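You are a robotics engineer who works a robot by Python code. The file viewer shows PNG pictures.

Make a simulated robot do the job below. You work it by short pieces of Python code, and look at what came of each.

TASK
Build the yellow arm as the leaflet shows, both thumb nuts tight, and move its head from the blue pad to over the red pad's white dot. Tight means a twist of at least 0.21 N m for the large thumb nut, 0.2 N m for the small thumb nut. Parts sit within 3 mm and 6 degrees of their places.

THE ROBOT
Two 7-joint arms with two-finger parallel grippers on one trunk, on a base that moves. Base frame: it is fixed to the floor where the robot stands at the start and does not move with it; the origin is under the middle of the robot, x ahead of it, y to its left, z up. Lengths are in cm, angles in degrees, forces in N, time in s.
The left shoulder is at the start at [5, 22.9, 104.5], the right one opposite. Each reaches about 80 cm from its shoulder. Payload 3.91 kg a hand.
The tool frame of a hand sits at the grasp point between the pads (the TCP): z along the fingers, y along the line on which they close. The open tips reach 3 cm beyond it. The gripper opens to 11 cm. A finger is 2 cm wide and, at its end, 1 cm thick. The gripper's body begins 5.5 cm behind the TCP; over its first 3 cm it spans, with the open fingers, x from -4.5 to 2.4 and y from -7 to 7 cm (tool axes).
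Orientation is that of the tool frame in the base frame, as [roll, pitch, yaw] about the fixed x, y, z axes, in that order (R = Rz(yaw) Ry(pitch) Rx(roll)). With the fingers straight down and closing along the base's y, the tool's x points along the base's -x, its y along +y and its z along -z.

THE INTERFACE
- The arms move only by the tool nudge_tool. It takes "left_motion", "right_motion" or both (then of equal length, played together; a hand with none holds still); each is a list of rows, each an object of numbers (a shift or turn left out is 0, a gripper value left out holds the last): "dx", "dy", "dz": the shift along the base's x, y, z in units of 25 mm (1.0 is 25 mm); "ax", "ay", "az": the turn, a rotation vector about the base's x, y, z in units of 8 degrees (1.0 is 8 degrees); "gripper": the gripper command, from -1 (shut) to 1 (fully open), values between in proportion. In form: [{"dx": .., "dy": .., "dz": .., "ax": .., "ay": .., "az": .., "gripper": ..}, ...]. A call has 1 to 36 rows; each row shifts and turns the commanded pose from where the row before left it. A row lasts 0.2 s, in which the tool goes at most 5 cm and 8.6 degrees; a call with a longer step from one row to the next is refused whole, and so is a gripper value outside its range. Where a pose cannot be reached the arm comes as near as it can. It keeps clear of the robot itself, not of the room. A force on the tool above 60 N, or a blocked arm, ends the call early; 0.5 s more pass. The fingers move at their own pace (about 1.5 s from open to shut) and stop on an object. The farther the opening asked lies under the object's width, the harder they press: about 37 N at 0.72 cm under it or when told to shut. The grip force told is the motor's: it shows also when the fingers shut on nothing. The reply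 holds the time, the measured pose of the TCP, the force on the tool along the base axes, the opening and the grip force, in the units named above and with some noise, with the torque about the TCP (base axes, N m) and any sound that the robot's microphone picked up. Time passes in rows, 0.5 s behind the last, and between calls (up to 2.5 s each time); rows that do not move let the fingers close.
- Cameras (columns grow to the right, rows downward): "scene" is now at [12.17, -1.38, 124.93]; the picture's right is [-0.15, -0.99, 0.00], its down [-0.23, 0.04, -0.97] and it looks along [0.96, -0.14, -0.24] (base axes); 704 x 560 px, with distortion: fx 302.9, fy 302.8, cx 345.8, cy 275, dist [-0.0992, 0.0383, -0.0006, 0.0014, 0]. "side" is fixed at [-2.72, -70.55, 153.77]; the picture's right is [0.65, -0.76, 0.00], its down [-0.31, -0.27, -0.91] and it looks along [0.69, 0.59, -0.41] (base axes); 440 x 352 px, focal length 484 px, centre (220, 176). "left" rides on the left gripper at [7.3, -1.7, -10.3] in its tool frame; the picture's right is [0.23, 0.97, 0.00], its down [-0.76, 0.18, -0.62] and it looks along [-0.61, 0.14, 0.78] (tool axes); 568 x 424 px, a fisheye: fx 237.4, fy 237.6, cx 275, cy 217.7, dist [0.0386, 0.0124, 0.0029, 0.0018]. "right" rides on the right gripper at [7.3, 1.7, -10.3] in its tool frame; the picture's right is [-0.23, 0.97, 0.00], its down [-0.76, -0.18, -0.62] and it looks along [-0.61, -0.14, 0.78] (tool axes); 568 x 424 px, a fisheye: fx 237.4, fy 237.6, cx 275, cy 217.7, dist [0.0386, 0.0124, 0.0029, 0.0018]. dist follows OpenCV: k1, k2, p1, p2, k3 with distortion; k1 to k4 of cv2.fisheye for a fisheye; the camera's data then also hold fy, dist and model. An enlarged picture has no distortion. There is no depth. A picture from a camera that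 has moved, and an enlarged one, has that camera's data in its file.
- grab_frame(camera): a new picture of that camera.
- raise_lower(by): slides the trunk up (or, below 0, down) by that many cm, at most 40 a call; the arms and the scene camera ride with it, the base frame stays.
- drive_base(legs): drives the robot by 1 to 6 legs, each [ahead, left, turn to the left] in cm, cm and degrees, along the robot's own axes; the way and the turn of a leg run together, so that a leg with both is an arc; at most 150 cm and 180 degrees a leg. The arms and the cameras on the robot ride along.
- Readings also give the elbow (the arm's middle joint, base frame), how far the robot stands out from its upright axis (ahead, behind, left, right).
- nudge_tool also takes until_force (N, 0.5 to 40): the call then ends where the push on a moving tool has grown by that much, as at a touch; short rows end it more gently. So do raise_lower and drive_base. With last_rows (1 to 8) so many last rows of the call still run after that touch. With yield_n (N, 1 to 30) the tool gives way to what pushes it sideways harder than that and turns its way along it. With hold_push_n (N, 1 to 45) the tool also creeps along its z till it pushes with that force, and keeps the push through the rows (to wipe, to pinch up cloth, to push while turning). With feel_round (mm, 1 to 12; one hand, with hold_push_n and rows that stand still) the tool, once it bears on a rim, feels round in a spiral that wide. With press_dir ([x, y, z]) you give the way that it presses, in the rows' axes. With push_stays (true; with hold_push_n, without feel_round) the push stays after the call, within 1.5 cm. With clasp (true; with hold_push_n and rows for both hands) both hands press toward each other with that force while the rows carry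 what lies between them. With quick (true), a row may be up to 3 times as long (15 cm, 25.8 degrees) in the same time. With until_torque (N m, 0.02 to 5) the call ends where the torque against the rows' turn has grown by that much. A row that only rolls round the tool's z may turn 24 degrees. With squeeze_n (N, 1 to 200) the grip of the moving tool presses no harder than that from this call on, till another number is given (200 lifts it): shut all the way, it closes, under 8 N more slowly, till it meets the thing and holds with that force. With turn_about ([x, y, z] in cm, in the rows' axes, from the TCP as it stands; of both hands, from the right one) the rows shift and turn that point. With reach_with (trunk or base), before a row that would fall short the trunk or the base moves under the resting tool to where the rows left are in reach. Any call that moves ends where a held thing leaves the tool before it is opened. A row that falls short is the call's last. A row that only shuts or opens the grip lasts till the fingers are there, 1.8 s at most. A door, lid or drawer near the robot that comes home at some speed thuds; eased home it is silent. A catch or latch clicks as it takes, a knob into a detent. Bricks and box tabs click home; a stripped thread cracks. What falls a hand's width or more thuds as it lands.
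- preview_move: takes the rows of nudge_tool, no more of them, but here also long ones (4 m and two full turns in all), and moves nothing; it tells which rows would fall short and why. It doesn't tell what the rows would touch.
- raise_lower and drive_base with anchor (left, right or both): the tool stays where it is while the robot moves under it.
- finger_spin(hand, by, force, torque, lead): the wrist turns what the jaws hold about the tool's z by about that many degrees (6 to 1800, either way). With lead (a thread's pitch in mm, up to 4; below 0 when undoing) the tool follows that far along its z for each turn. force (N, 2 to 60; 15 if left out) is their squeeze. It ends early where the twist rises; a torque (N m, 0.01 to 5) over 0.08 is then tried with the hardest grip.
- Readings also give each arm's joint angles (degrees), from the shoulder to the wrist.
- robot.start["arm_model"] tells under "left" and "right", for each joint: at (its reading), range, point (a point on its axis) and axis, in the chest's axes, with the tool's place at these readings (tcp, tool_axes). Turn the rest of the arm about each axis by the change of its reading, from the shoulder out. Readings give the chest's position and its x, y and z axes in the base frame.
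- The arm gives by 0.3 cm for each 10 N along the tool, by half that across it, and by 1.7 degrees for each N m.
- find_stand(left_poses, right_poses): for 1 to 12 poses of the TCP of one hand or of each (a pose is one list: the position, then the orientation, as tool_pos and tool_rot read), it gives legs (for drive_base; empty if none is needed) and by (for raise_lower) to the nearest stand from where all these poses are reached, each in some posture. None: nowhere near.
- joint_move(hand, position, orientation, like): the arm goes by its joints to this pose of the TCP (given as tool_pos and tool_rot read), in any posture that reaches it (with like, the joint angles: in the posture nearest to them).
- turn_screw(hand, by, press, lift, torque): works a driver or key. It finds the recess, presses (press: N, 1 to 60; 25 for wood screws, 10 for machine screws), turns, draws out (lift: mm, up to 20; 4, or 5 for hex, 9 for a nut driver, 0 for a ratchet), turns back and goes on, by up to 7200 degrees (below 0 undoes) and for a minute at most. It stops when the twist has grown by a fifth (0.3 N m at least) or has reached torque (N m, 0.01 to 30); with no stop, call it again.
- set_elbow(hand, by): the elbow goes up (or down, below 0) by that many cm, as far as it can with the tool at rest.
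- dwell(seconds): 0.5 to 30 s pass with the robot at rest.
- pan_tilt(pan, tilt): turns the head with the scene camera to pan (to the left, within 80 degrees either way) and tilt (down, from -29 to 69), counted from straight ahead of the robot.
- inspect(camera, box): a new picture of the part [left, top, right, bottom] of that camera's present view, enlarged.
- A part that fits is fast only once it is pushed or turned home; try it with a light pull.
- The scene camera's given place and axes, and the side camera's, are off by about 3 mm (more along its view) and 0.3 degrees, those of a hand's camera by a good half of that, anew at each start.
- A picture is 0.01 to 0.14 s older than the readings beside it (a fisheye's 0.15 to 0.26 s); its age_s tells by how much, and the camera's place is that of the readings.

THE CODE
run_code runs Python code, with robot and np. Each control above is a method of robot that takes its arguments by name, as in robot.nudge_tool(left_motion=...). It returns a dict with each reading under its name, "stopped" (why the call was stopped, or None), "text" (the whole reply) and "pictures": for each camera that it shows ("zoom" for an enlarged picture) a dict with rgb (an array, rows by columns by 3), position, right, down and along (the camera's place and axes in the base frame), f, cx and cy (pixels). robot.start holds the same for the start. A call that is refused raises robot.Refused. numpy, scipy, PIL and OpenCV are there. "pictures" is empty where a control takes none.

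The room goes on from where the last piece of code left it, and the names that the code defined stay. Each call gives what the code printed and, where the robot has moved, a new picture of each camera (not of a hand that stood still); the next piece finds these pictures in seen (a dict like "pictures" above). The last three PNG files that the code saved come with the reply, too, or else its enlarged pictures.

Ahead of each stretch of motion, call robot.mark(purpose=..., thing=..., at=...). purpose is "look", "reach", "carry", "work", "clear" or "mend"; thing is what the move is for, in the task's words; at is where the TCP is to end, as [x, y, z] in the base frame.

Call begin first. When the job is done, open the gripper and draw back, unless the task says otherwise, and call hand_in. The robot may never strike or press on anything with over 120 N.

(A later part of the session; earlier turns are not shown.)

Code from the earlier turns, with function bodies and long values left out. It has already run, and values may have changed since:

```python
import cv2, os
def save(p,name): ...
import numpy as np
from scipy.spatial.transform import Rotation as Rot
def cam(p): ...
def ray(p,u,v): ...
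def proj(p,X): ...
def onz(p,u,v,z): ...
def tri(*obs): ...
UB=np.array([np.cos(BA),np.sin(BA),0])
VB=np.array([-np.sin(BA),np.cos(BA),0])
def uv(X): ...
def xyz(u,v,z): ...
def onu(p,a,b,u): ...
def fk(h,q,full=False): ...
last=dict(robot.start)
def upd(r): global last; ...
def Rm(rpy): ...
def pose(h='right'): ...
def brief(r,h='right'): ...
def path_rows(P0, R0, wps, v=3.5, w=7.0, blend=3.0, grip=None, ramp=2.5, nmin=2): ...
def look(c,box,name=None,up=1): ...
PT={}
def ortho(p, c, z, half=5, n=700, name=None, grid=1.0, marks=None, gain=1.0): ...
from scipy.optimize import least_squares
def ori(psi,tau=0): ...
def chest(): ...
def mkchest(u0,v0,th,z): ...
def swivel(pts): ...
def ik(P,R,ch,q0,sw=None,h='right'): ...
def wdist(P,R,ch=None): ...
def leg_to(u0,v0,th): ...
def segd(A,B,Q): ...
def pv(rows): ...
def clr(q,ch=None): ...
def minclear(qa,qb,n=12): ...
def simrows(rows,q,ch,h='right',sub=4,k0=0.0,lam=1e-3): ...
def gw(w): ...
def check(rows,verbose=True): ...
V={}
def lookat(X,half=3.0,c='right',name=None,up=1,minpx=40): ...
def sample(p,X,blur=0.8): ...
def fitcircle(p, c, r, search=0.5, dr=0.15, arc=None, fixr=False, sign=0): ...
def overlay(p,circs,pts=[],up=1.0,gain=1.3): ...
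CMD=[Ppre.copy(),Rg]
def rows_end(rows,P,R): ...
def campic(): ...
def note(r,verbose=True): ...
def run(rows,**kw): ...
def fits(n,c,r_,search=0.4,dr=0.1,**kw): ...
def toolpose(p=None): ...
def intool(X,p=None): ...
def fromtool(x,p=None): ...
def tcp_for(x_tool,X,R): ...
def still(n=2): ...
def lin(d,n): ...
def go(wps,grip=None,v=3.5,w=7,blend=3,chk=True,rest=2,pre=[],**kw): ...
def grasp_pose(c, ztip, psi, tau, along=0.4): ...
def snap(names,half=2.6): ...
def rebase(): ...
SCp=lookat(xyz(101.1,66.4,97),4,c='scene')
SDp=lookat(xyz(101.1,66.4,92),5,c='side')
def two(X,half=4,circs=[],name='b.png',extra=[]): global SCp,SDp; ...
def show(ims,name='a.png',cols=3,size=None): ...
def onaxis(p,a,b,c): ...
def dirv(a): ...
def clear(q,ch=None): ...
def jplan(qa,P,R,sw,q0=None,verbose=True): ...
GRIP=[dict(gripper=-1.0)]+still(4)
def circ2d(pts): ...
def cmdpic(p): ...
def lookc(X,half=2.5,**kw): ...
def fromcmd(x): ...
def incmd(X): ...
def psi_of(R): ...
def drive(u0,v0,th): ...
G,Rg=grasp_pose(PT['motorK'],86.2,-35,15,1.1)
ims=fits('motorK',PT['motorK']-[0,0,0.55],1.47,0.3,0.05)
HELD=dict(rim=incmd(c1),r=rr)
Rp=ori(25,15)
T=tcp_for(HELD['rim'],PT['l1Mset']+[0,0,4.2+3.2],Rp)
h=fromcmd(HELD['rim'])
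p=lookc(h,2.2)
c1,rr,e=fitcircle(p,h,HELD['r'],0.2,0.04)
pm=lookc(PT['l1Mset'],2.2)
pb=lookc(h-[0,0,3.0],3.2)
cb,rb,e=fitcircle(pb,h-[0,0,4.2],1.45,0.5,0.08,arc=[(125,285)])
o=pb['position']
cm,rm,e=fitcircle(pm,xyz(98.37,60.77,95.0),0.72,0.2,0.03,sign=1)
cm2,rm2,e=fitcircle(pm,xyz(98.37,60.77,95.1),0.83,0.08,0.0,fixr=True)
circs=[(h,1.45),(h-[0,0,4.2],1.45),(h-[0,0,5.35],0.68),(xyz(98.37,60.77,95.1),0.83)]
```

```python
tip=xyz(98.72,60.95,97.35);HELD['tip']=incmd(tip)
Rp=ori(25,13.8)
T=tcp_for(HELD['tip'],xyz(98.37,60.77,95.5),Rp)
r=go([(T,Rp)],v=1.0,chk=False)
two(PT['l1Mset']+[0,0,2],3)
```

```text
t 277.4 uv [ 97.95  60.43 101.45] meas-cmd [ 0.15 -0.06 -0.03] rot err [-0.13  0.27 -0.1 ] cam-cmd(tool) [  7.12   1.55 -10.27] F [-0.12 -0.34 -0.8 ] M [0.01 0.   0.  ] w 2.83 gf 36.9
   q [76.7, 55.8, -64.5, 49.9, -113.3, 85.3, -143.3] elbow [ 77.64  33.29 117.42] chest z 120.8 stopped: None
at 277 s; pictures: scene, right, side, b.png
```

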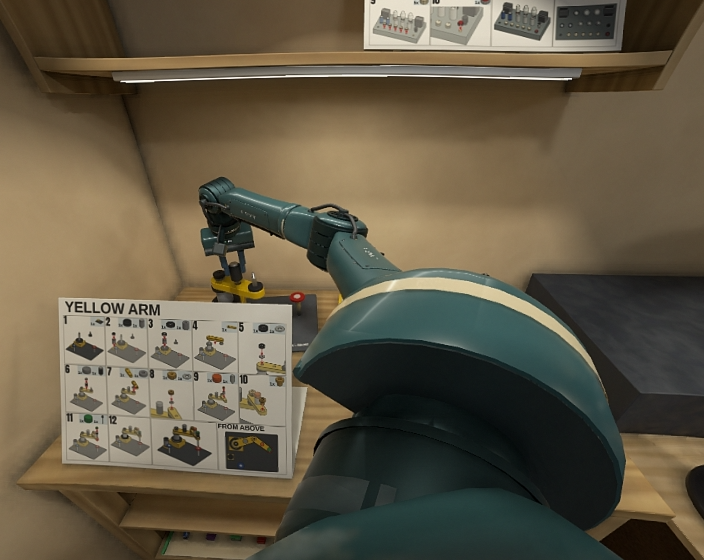

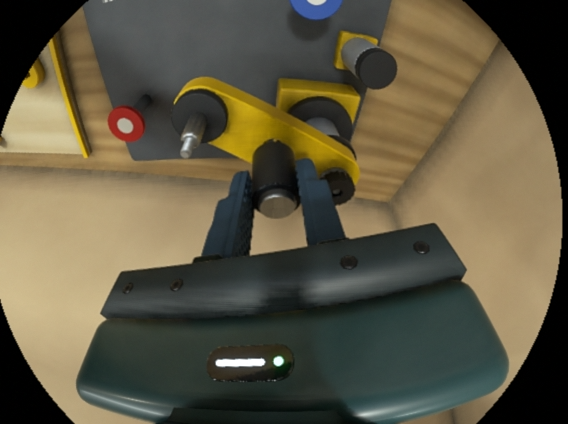

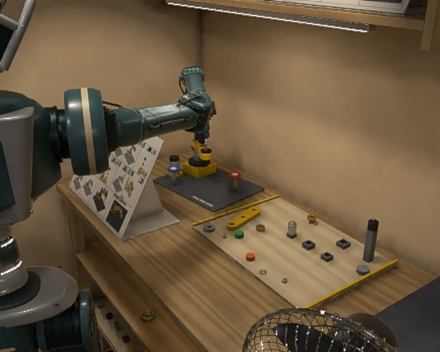

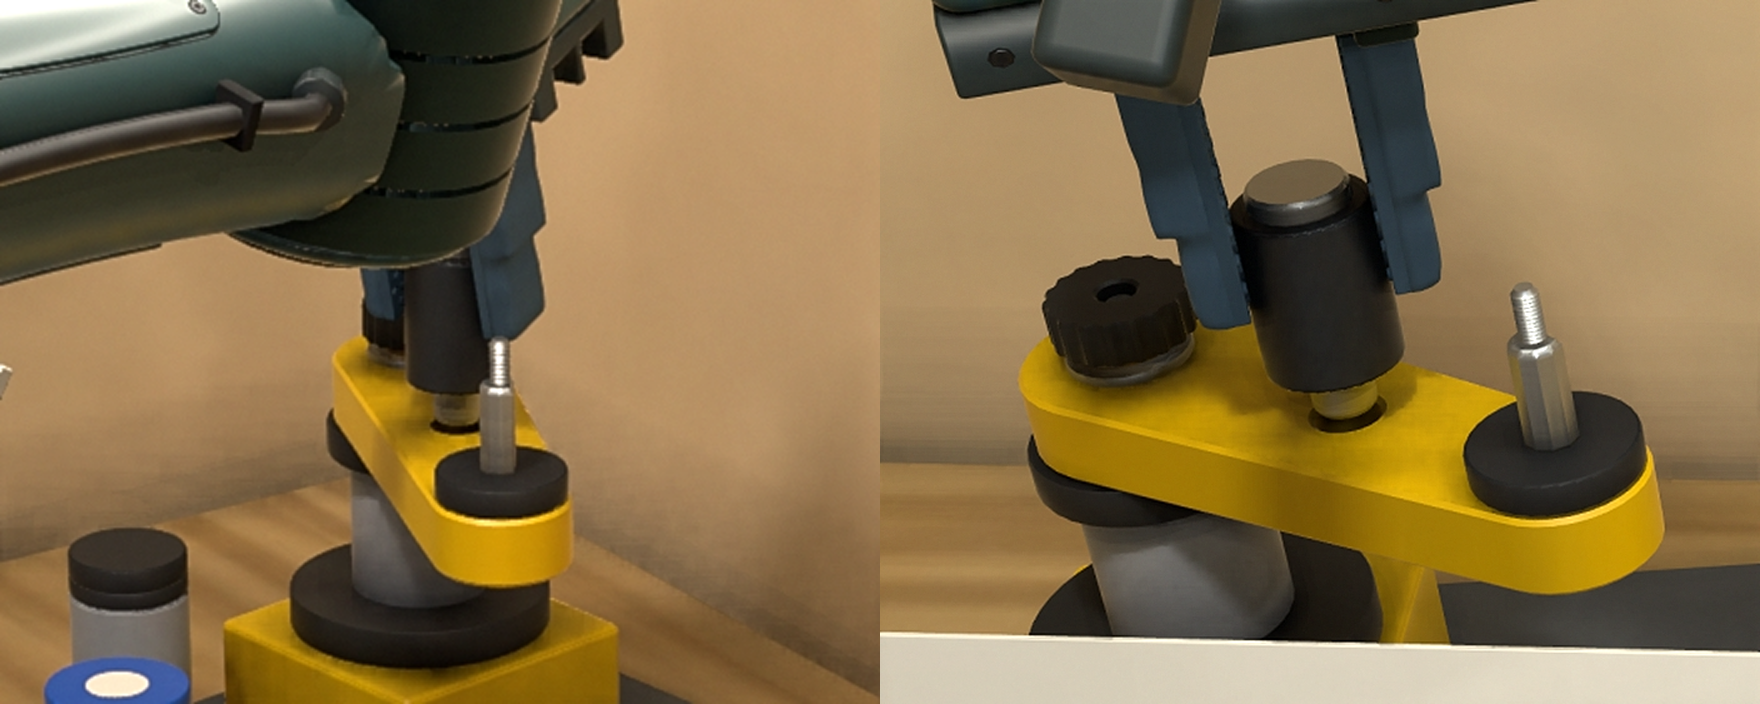

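```python
r=run(lin([0,0,-2.0],10)+still(1),until_force=10)
two(PT['l1Mset']+[0,0,2],3)
h=fromtool(HELD['rim']);print(uv(h))
```

```text
t 280.2 uv [ 97.85  60.53 100.09] meas-cmd [0.05 0.04 0.61] rot err [ 0.25 -0.54 -0.2 ] cam-cmd(tool) [  7.19   1.53 -10.79] F [-2.38 -0.39  3.5 ] M [-0.01  0.02  0.02] w 2.83 gf 37.0
   q [74.8, 56.1, -64.7, 50.7, -113.3, 82.9, -142.4] elbow [ 77.88  32.99 116.88] chest z 120.7 stopped: stopped in row 11 (right hand): the force on the tool changed by as much as was asked; the commanded pose now lies on the row's line, as far along as the tool got
   >> heard: snap
   >> stopped in row 11 (right hand): the force on the tool changed by as much as was asked; the commanded pose now lies on the row's line, as far along as the tool got
[98.32 60.54 99.28]
at 280 s; pictures: scene, right, side, b.png
```

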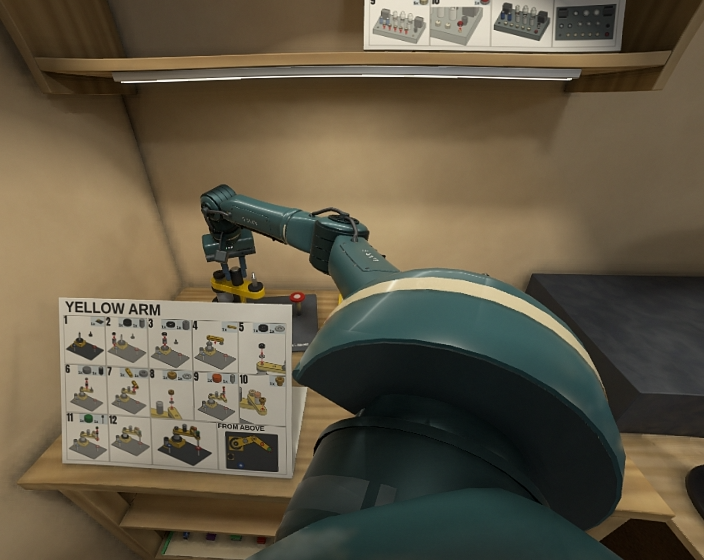

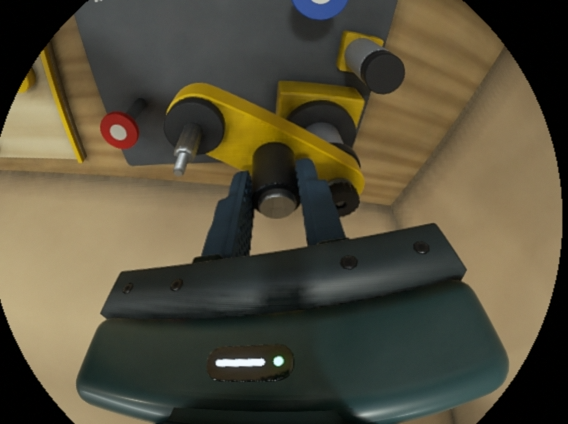

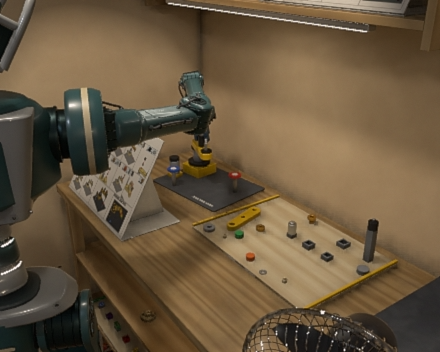

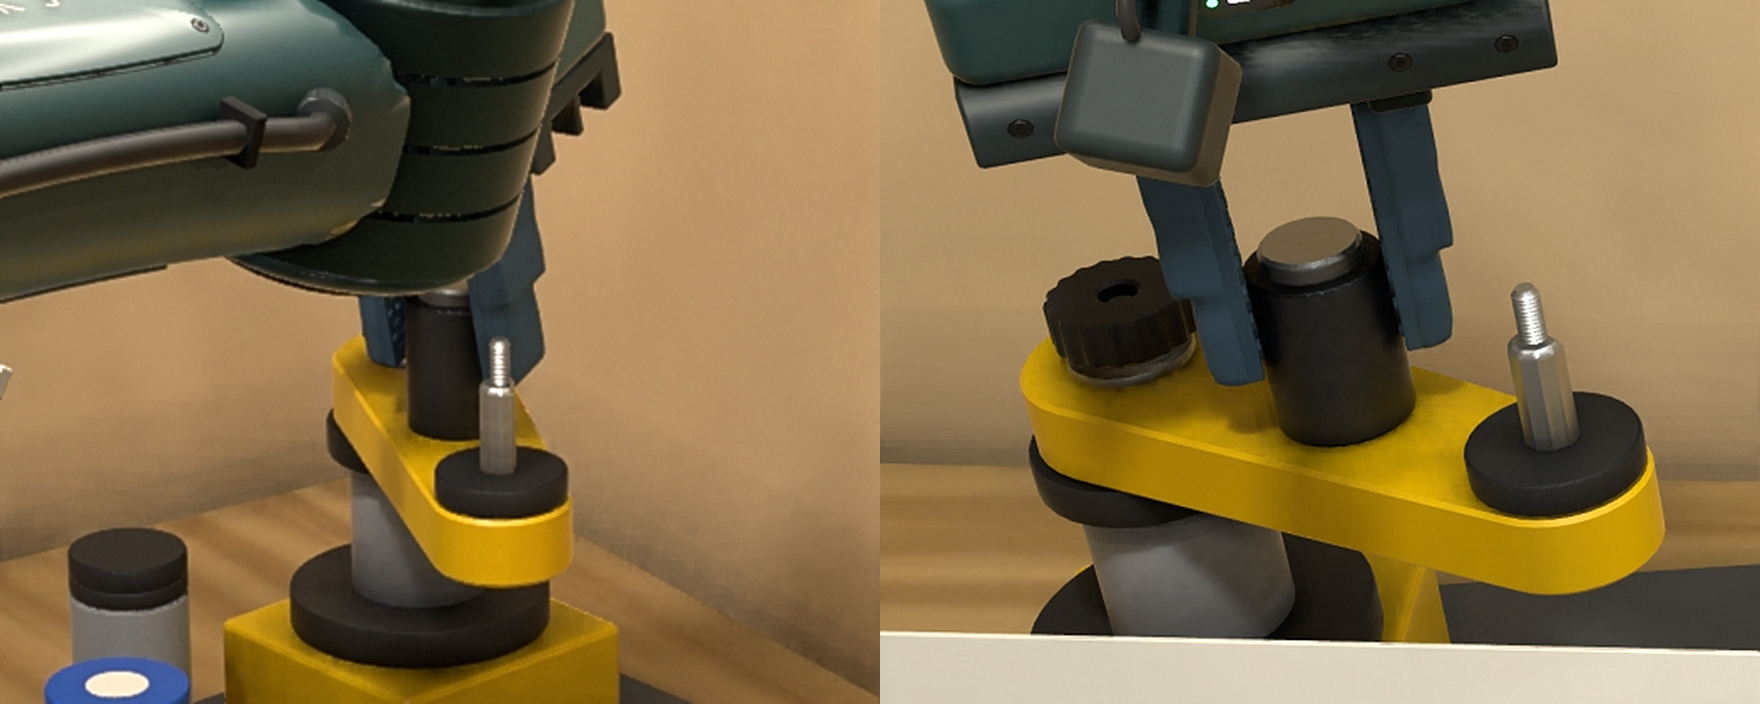

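```python
CMD[0]=(pose()[0]+toolpose()[0])/2
PT['motorKset']=xyz(98.37,60.7,99.22)
def grasp_corner(c,zlow,psi,tau,d=0.35):
    # the fingers' lower end corner at height zlow, the part's axis d cm ahead of it
    R=ori(psi,tau);X=np.array([c[0],c[1],zlow])-dirv(psi)*d
    return X-R.apply([1,0,3]),R
PT['capG']=xyz(100.3,-8.4,84.05)
G,Rg=grasp_corner(PT['capG'],83.0,-62,35)
robot.mark(purpose='clear',thing='black motor',at=list(CMD[0]+[0,0,6]))
robot.mark(purpose='reach',thing='grey cap',at=list(G))
rows=[dict(gripper=gw(4.4))]+still(2)
r=go([(CMD[0]+[0,0,6],None),(xyz(96,40,106),ori(0,20)),(G+dirv(118)*6+[0,0,12],ori(-58,33)),(G+dirv(118)*3.5+[0,0,7],Rg)],pre=rows,blend=3,chk=3,v=3.8)
V['capG']=[lookc(PT['capG'],3.2)];V['probe']=[lookc(xyz(106,-5.7,93.5),2.5)]
ims=fits('capG',PT['capG'],1.46,0.5,0.05)
show(ims+[ortho(V['capG'][0],PT['capG'],83.45,3,568),V['probe'][0]['rgb']])
```

```text
rows 28 clear {'leaf': 5.0, 'wall': 11.3, 'left': 18.5, 'shelf': 10.3} maxerr 0.0 q end [  72.  124. -114.   79. -113.   56.  -77.]
preview: every row is in reach
t 286.8 uv [98.11 -4.19 92.91] meas-cmd [ 0.04  0.02 -0.12] rot err [-0.76 -0.49 -0.24] cam-cmd(tool) [  7.42   1.74 -10.1 ] F [ 0.15 -0.17 -0.4 ] M [ 0.01 -0.01  0.  ] w 4.36 gf 0.0
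   q [72.6, 124.0, -114.2, 78.4, -113.3, 55.7, -76.3] elbow [ 68.     0.79 125.06] chest z 120.96 stopped: None
  capG [100.35  -8.54  84.05] 1.485 0.004
at 287 s; pictures: scene, right, side, a.png
```

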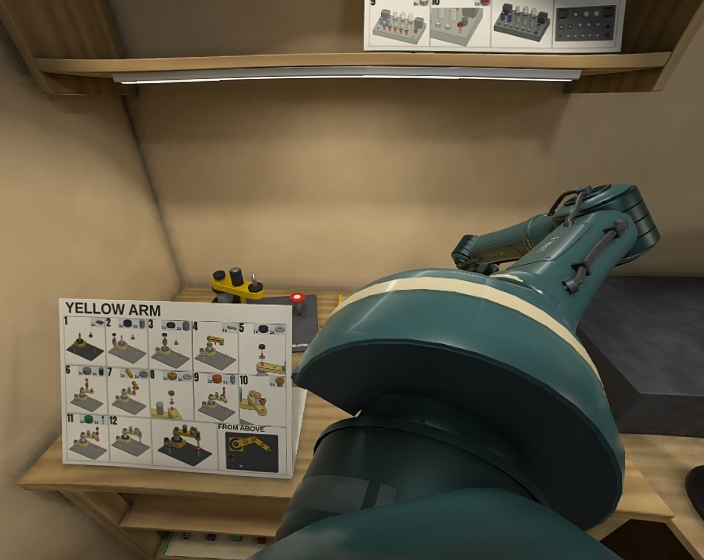

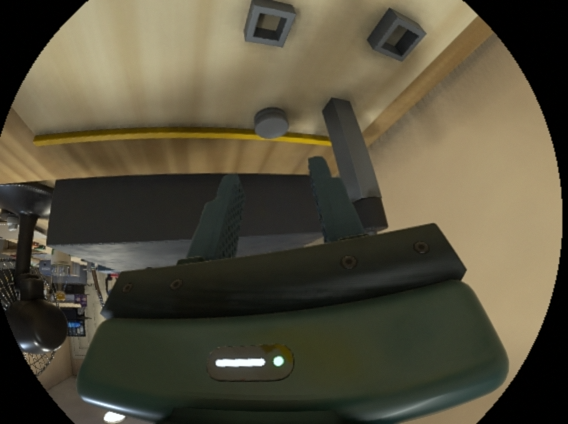

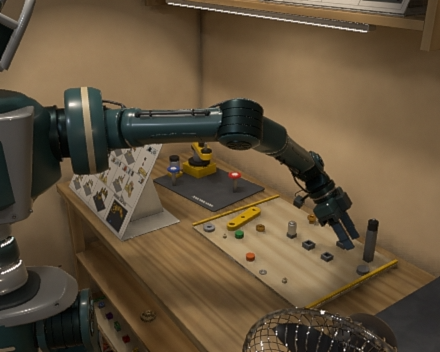

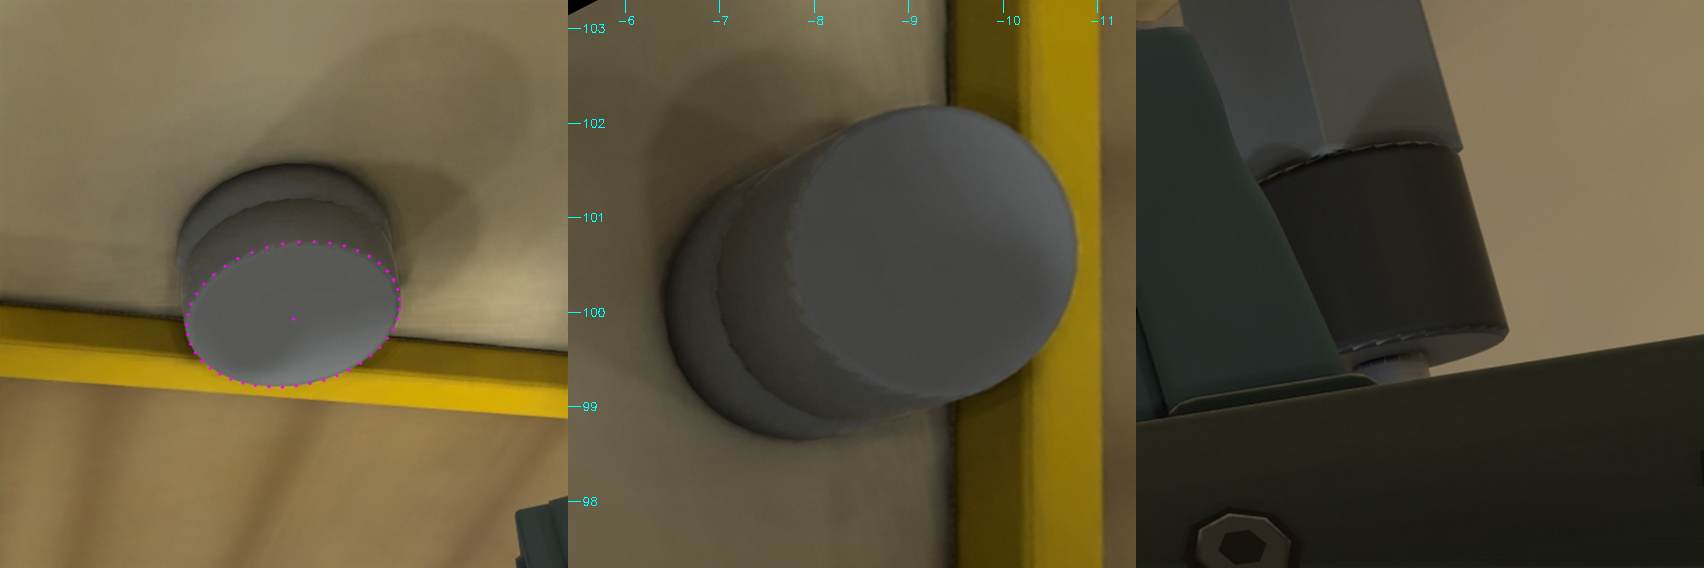

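```python
def sync():
    P,R=pose();P2,R2=toolpose();CMD[0]=(P+P2)/2;CMD[1]=Rot.from_rotvec((R2*R.inv()).as_rotvec()/2)*R
sync()
p=lookc(PT['capG'],3.2);c,rr,e=fitcircle(p,PT['capG'],1.46,0.5,0.05);print(uv(c),rr);o=p['position'];print(uv(o+(c-o)*1.45/rr))
PT['capG']=c
G,Rg=grasp_corner(c,83.02,-62,35,0.5)
r=go([(G+dirv(118)*0.8+[0,0,2.0],Rg)],v=2,chk=False,grip=gw(3.9))
p=lookc(c,3.2);c2,rr,e=fitcircle(p,c,1.46,0.4,0.05);o=p['position'];print(uv(c2),rr,uv(o+(c2-o)*1.45/rr),incmd(c2))
show([overlay(p,[(c2,rr)]),overlay(lookat(c+[0,0,4],8,c='side'),[],up=1.6)])
```

```text
[100.44  -8.61  84.05] 1.4876230931258012
[100.28  -8.22  84.38]
t 288.5 uv [99.38 -6.59 87.93] meas-cmd [-0.03  0.08 -0.12] rot err [ 0.3   0.07 -0.24] cam-cmd(tool) [  7.23   1.56 -10.35] F [-0.83  0.41  0.2 ] M [ 0.01  0.   -0.02] w 3.96 gf 0.0
   q [83.0, 118.1, -129.5, 65.0, -108.9, 47.4, -80.8] elbow [ 70.61   2.03 121.49] chest z 121.23 stopped: None
[100.48  -8.71  84.05] 1.503188870064046 [100.3   -8.24  84.34] [ 0.41 -0.01  4.6 ]
at 289 s; pictures: scene, right, side, a.png
```

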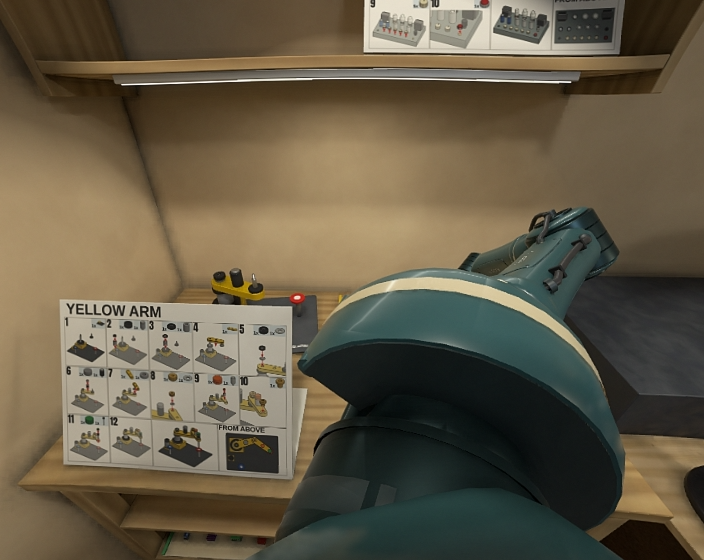

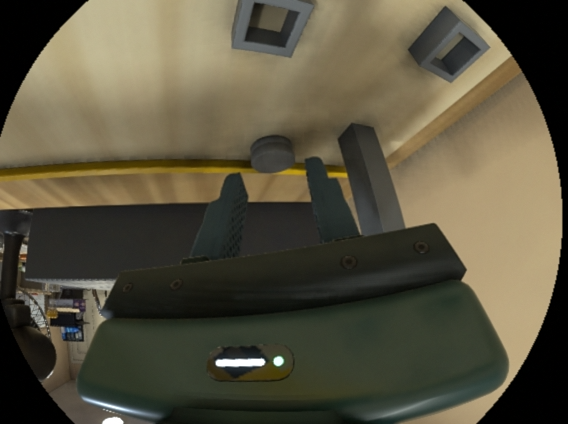

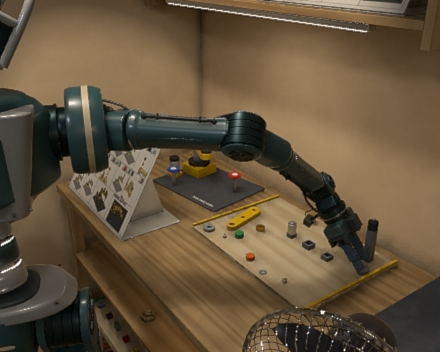

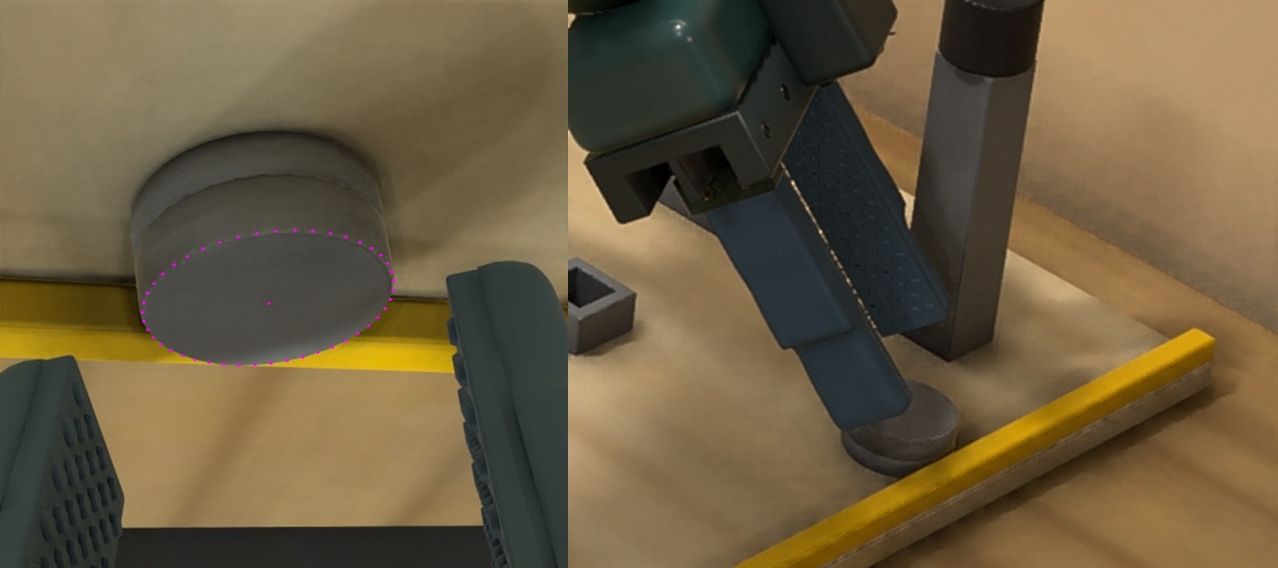

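```python
top0=xyz(100.31,-8.27,84.33)
G,Rg=grasp_corner(top0,83.12,-62,35,0.5)
r=run(path_rows(CMD[0],CMD[1],[(G+[0,0,0.6],Rg),(G,Rg)],v=0.45,blend=0.3),until_force=3)
print(r['stopped'])
r=run(GRIP)
p=lookc(top0,2.5);c2,rr,e=fitcircle(p,top0,1.45,0.4,0.05);o=p['position'];cs=o+(c2-o)*1.45/rr;print(uv(c2),rr,uv(cs),incmd(cs))
show([overlay(p,[(c2,rr)]),overlay(lookat(top0+[0,0,3],6,c='side'),[],up=1.6)])
```

```text
t 290.3 uv [99.46 -6.93 85.98] meas-cmd [-0.19  0.1  -0.17] rot err [ 0.27  0.14 -0.3 ] cam-cmd(tool) [  7.24   1.68 -10.23] F [-0.15  0.17  0.3 ] M [0.01 0.   0.01] w 3.96 gf 0.0
   q [86.9, 115.8, -136.2, 61.2, -107.2, 44.5, -80.8] elbow [ 71.04   2.85 120.37] chest z 121.23 stopped: None
None
t 291.7 uv [99.47 -6.93 85.97] meas-cmd [-0.18  0.11 -0.18] rot err [ 0.23  0.21 -0.26] cam-cmd(tool) [  7.25   1.68 -10.23] F [ 0.12 -0.07  0.6 ] M [ 0.   -0.02 -0.01] w 2.88 gf 36.8
   q [86.9, 115.7, -136.2, 61.2, -107.2, 44.5, -80.8] elbow [ 71.04   2.85 120.37] chest z 121.23 stopped: None
[100.3   -8.17  84.33] 1.4351496573525016 [100.34  -8.3   84.27] [-0.1   0.02  2.37]
at 292 s; pictures: scene, right, side, a.png
```

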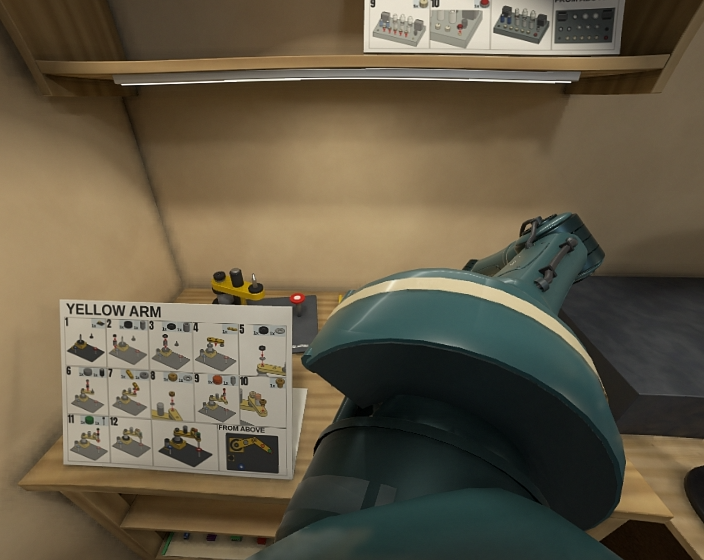

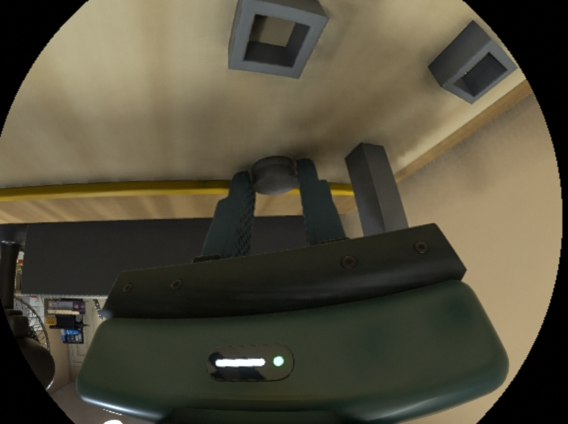

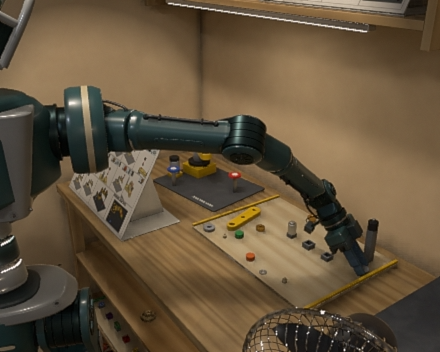

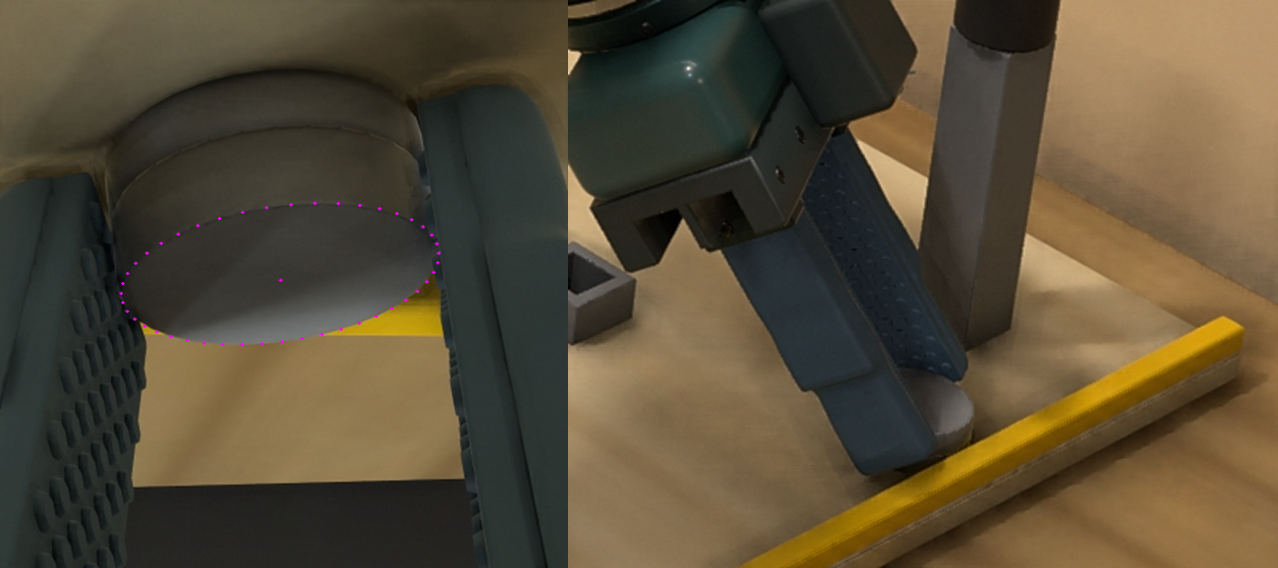

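```python
HELD=dict(top=incmd(cs))
Rp=ori(25,35)
T=tcp_for(HELD['top'],xyz(98.37,60.72,101.9),Rp)
robot.mark(purpose='carry',thing='grey cap',at=list(T-[0,0,1.4]))
r=go([(CMD[0]+dirv(118)*0.3+[0,0,2],None),(CMD[0]+dirv(112)*7+[0,0,10],None),(xyz(97,40,107),ori(5,35)),(T+[0,0,3],Rp),(T,Rp)],blend=3,chk=3)
h=fromcmd(HELD['top']);p=lookc(h-[0,0,1.5],2.8);c1,rr,e=fitcircle(p,h,1.45,0.3,0.03);print('held',uv(c1),rr)
c2,r2,e=fitcircle(p,xyz(98.37,60.72,99.25),1.45,0.4,0.03,arc=[(110,300)]);print('motor rim',uv(c2),r2)
show([overlay(p,[(c1,rr),(c2,r2)],gain=1.8,up=1.5)]);two(h-[0,0,1.5],3)
```

```text
rows 27 clear {'leaf': 7.6, 'wall': 9.7, 'left': 19.7, 'shelf': 12.6} maxerr 0.0 q end [  71.   68.  -67.   78. -126.   74. -123.]
preview: every row is in reach
t 297.3 uv [ 97.05  60.04 103.77] meas-cmd [-0.02 -0.05 -0.01] rot err [-0.36  0.38  0.09] cam-cmd(tool) [  7.34   1.69 -10.31] F [ 0.68 -1.07  0.3 ] M [ 0.01  0.01 -0.01] w 2.87 gf 37.3
   q [67.1, 67.4, -60.8, 78.0, -128.1, 75.2, -125.0] elbow [ 79.1   26.77 116.55] chest z 120.93 stopped: None
held [ 98.45  60.73 101.9 ] 1.440024655622564
motor rim [98.59 60.75 99.25] 1.4569000697133638
at 297 s; pictures: scene, right, side, a.png, b.png
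```

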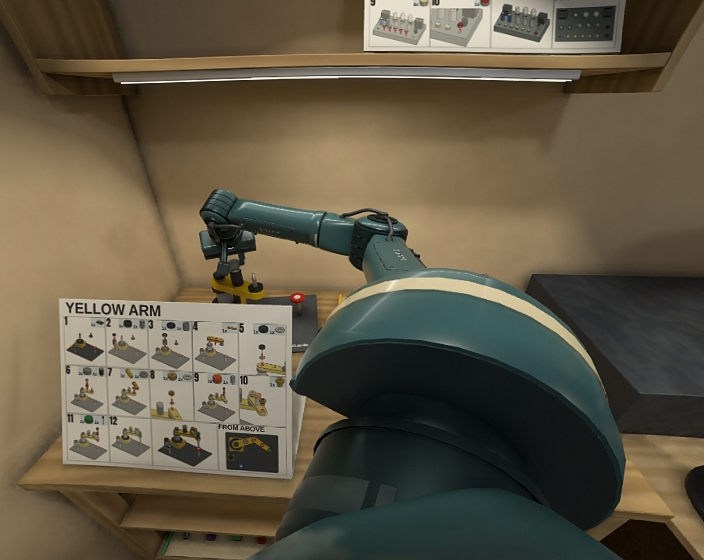

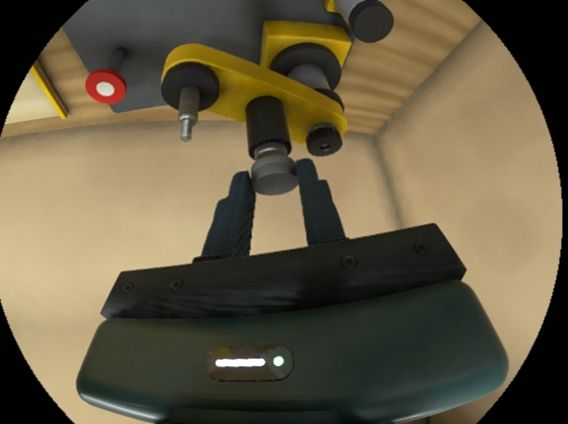

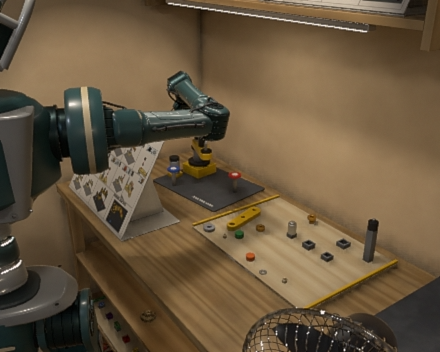

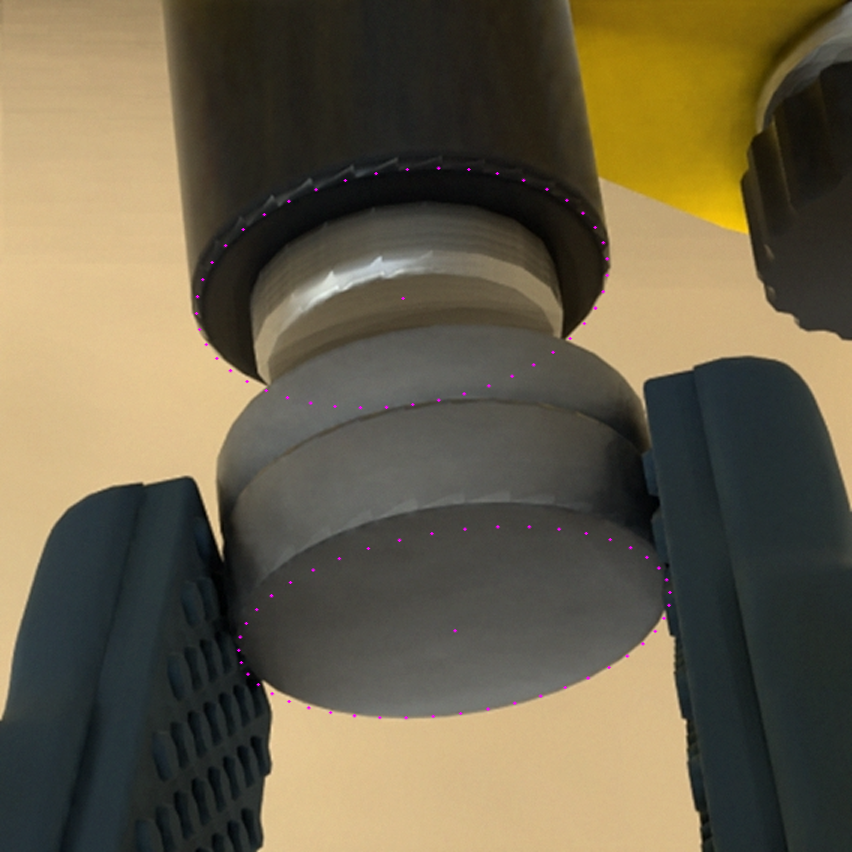

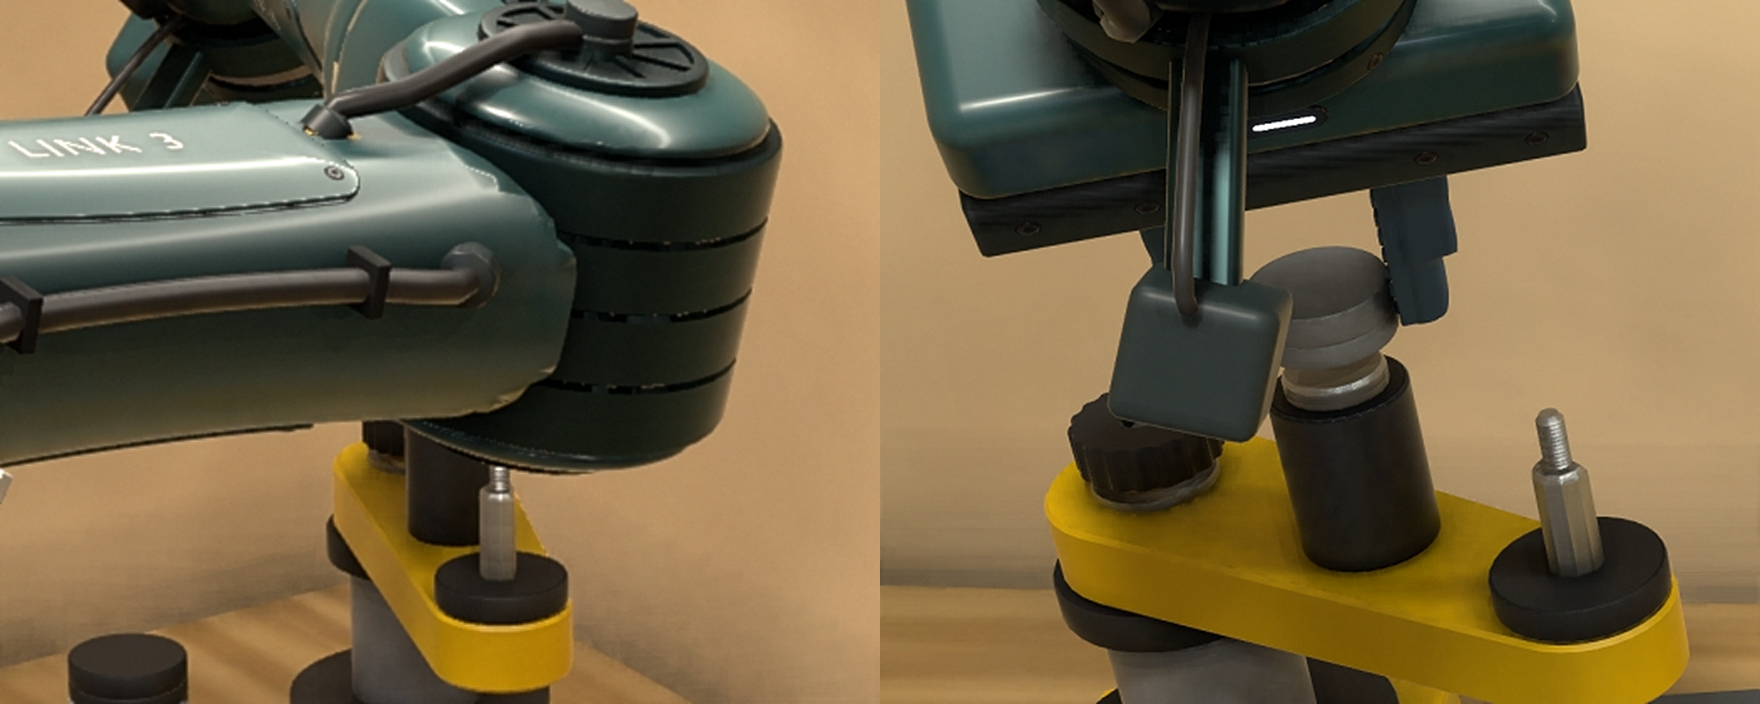

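```python
import inspect as _i
C=xyz(98.45,60.73,101.0) if _i.signature(xyz).parameters.__len__()==3 else xyz([98.45,60.73,101.0])
pH=lookat(C,3.5); pS=lookat(C,3.5,c='scene')
show([overlay(pH,[],gain=1.4),overlay(pS,[],gain=1.4)],name='a.png')
```

```text
at 297 s; pictures: a.png
```

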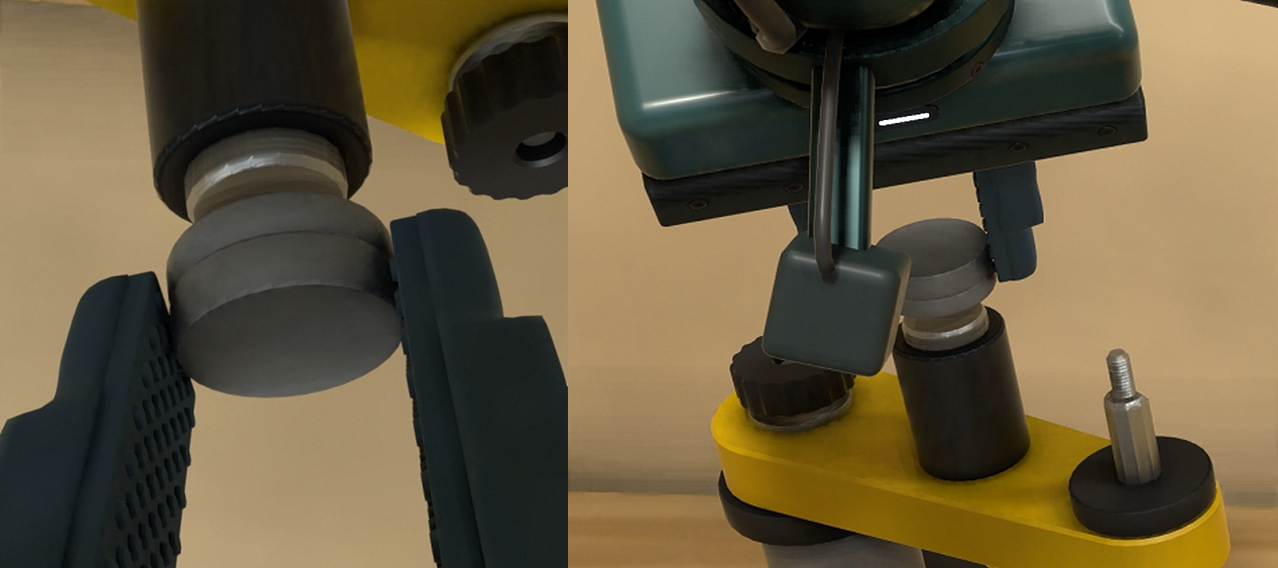

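```python
def circ3(c,r,a,b,th):
    # circle with normal tilted: a,b = slope (deg) of normal toward u, v
    n=np.array([0,0,1.0])+np.tan(np.radians(a))*UB+np.tan(np.radians(b))*VB;n/=np.linalg.norm(n)
    e1=UB-n*(UB@n);e1/=np.linalg.norm(e1);e2=np.cross(n,e1)
    return c+r*(np.cos(th)[:,None]*e1+np.sin(th)[:,None]*e2),n
def ov3(p,cs,up=1.5,gain=1.8):
    im=np.clip(p['rgb'].astype(float)*gain,0,255).astype(np.uint8);im=cv2.resize(im,None,fx=up,fy=up,interpolation=cv2.INTER_CUBIC)
    for (c,r,a,b) in cs:
        X,_=circ3(c,r,a,b,np.radians(np.arange(0,360,8)))
        for q_ in proj(p,X):
            q_=(q_+.5)*up-.5;cv2.circle(im,(int(q_[0]*8),int(q_[1]*8)),8,(255,0,255),-1,cv2.LINE_AA,3)
    return im
C=xyz(98.45,60.73,101.4)
pH=lookat(C,2.2); pS=lookat(C,2.2,c='scene')
show([ov3(pH,[],gain=2.2),ov3(pS,[],gain=2.2)],name='a.png')
print(pH['rgb'].shape,pS['rgb'].shape, uv(pH['position']),uv(pS['position']))
```

```text
scaled 0.9906152241918665
(568, 568, 3) (563, 704, 3) [ 85.54  56.58 108.02] [ 35.11  30.37 138.46]
at 297 s; pictures: a.png
```

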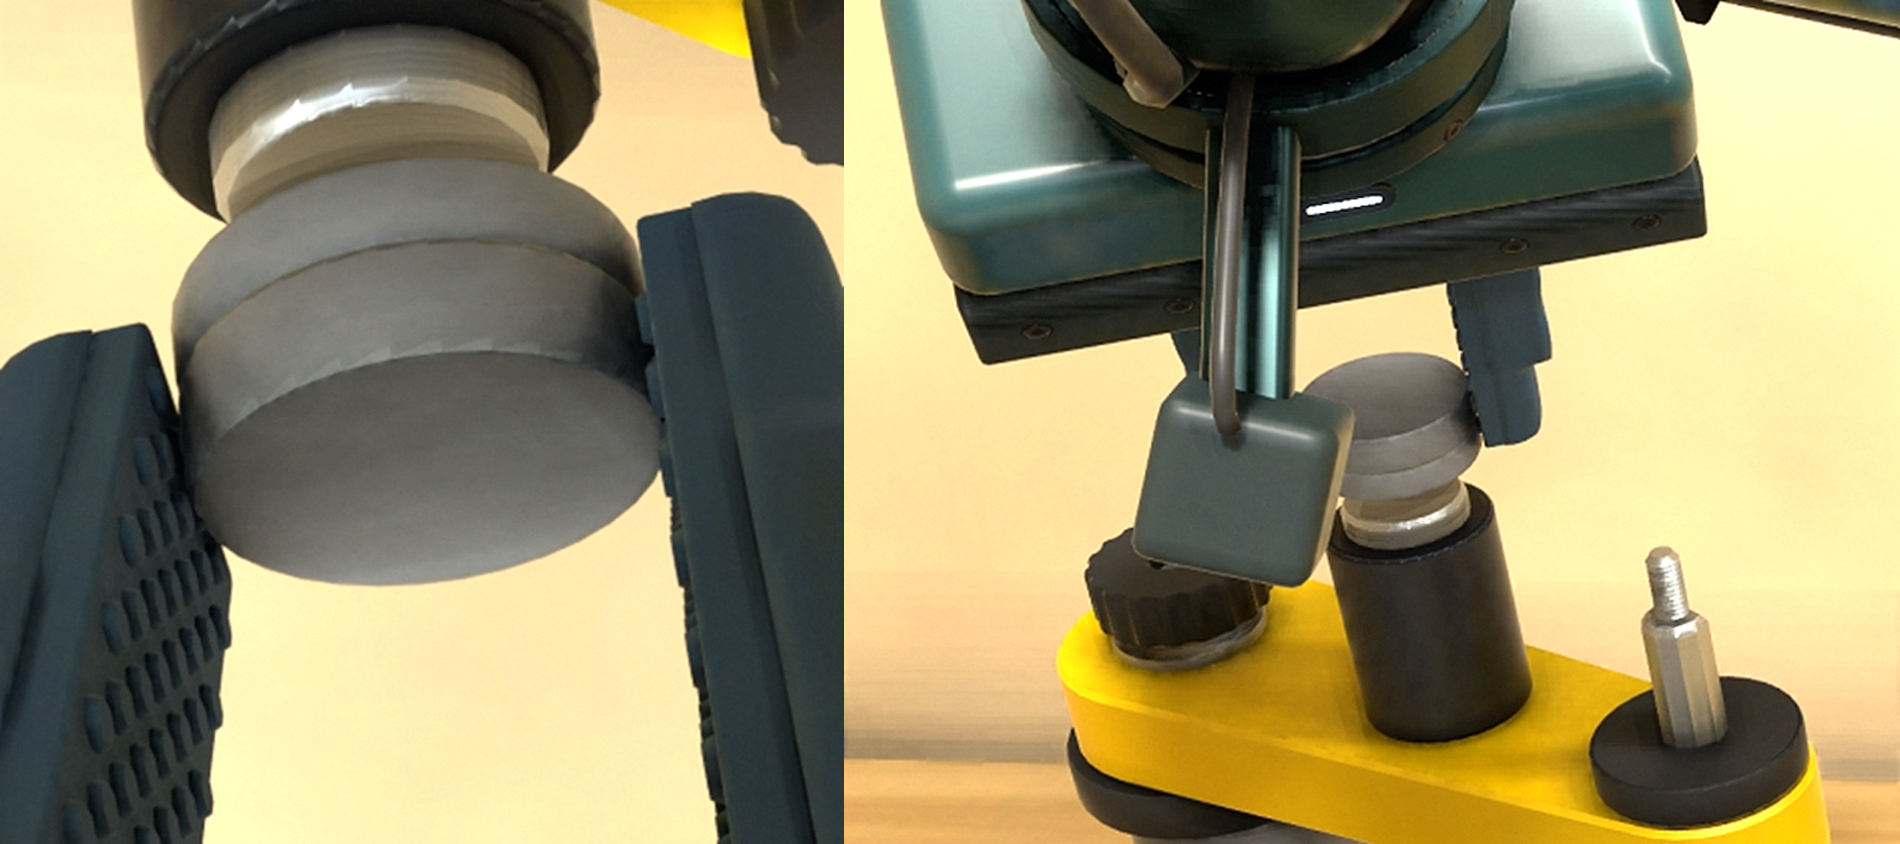

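```python
S=1.5*0.9906
def ray(p,px):
    d=np.array(p['right'])*(px[0]-p['cx'])/p['f']+np.array(p['down'])*(px[1]-p['cy'])/p.get('fy',p['f'])+np.array(p['along']);return d/np.linalg.norm(d)
def res3(p,pts,c,r,n):
    o=[]
    for q in pts:
        d=ray(p,q);t=((c-p['position'])@n)/(d@n);X=p['position']+t*d
        # distance in image terms: closest point on circle
        v=X-c;v/=np.linalg.norm(v);th=np.linspace(-0.5,0.5,101);w=np.cross(n,v)
        Y=c+r*(np.cos(th)[:,None]*v+np.sin(th)[:,None]*w);D=Y-p['position'];dist=np.linalg.norm(np.cross(D,d),axis=1)
        o.append(dist.min()*np.sign(np.linalg.norm(X-c)-r))
    return np.array(o)
def nrm(a,b):
    n=np.array([0,0,1.0])+np.tan(np.radians(a))*UB+np.tan(np.radians(b))*VB;return n/np.linalg.norm(n)
H=lambda L:[((x+.5)/S-.5,(y+.5)/S-.5) for x,y in L]
top=H([(200,510),(230,546),(280,570),(350,584),(420,585),(500,572),(570,546),(630,507),(660,465),(215,440),(260,402),(320,373),(400,356),(480,353),(560,363),(620,385),(655,420)])
mid=H([(185,365),(210,322),(260,282),(330,253),(410,240),(480,241),(550,255),(610,283)])
bot=H([(175,305),(200,252),(250,208),(330,175),(420,160),(500,163),(570,185),(620,222)])
def f(x):
    c=xyz(*x[:3]);n=nrm(x[3],x[4])
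    return np.r_[res3(pH,top,c,x[5],n),res3(pH,mid,c-n*x[6],1.47,n),res3(pH,bot,c-n*x[7],1.47,n)]
s=least_squares(f,[98.45,60.73,101.9,0,0,1.42,0.7,1.3],diff_step=1e-4,x_scale=[1,1,1,10,10,1,1,1]);print(s.x.round(2),np.abs(s.fun).max())
c=xyz(*s.x[:3]);n=nrm(*s.x[3:5]);print('bottom centre',uv(c-n*s.x[7]))
boss_base=H([(210,125),(225,90),(260,58),(320,33),(390,25),(460,37),(510,62),(538,100)])
boss_top=H([(215,175),(240,140),(280,113),(340,97),(400,92),(460,102),(510,125),(540,160)])
mot=H([(150,150),(175,190),(215,218),(560,170),(590,125),(599,80)])
def g(x):
    n=nrm(0,0)
    return np.r_[res3(pH,boss_base,xyz(x[0],x[1],x[2]),x[3],n),res3(pH,mot,xyz(x[0],x[1],x[2]),x[4],n),(x[2]-99.25)*0.3]
s2=least_squares(g,[98.45,60.73,99.25,1.1,1.5],diff_step=1e-4);print(s2.x.round(2),np.abs(s2.fun).max())
show([ov3(pH,[(c,s.x[5],*s.x[3:5]),(c-n*s.x[7],1.47,*s.x[3:5]),(xyz(*s2.x[:3]),s2.x[3],0,0),(xyz(*s2.x[:3]),s2.x[4],0,0)],gain=2.0),ov3(pS,[(c,s.x[5],*s.x[3:5]),(c-n*s.x[7],1.47,*s.x[3:5]),(xyz(*s2.x[:3]),s2.x[4],0,0)],gain=1.7)],name='a.png')
```

```text
[ 98.44  60.73 101.67  -3.15  -2.8    1.44   0.72   1.27] 0.017140936746049596
bottom centre [ 98.51  60.8  100.4 ]
[98.3  60.66 99.25  1.05  1.44] 0.035848814496769535
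scaled 0.9906152241918665
at 297 s; pictures: a.png
```

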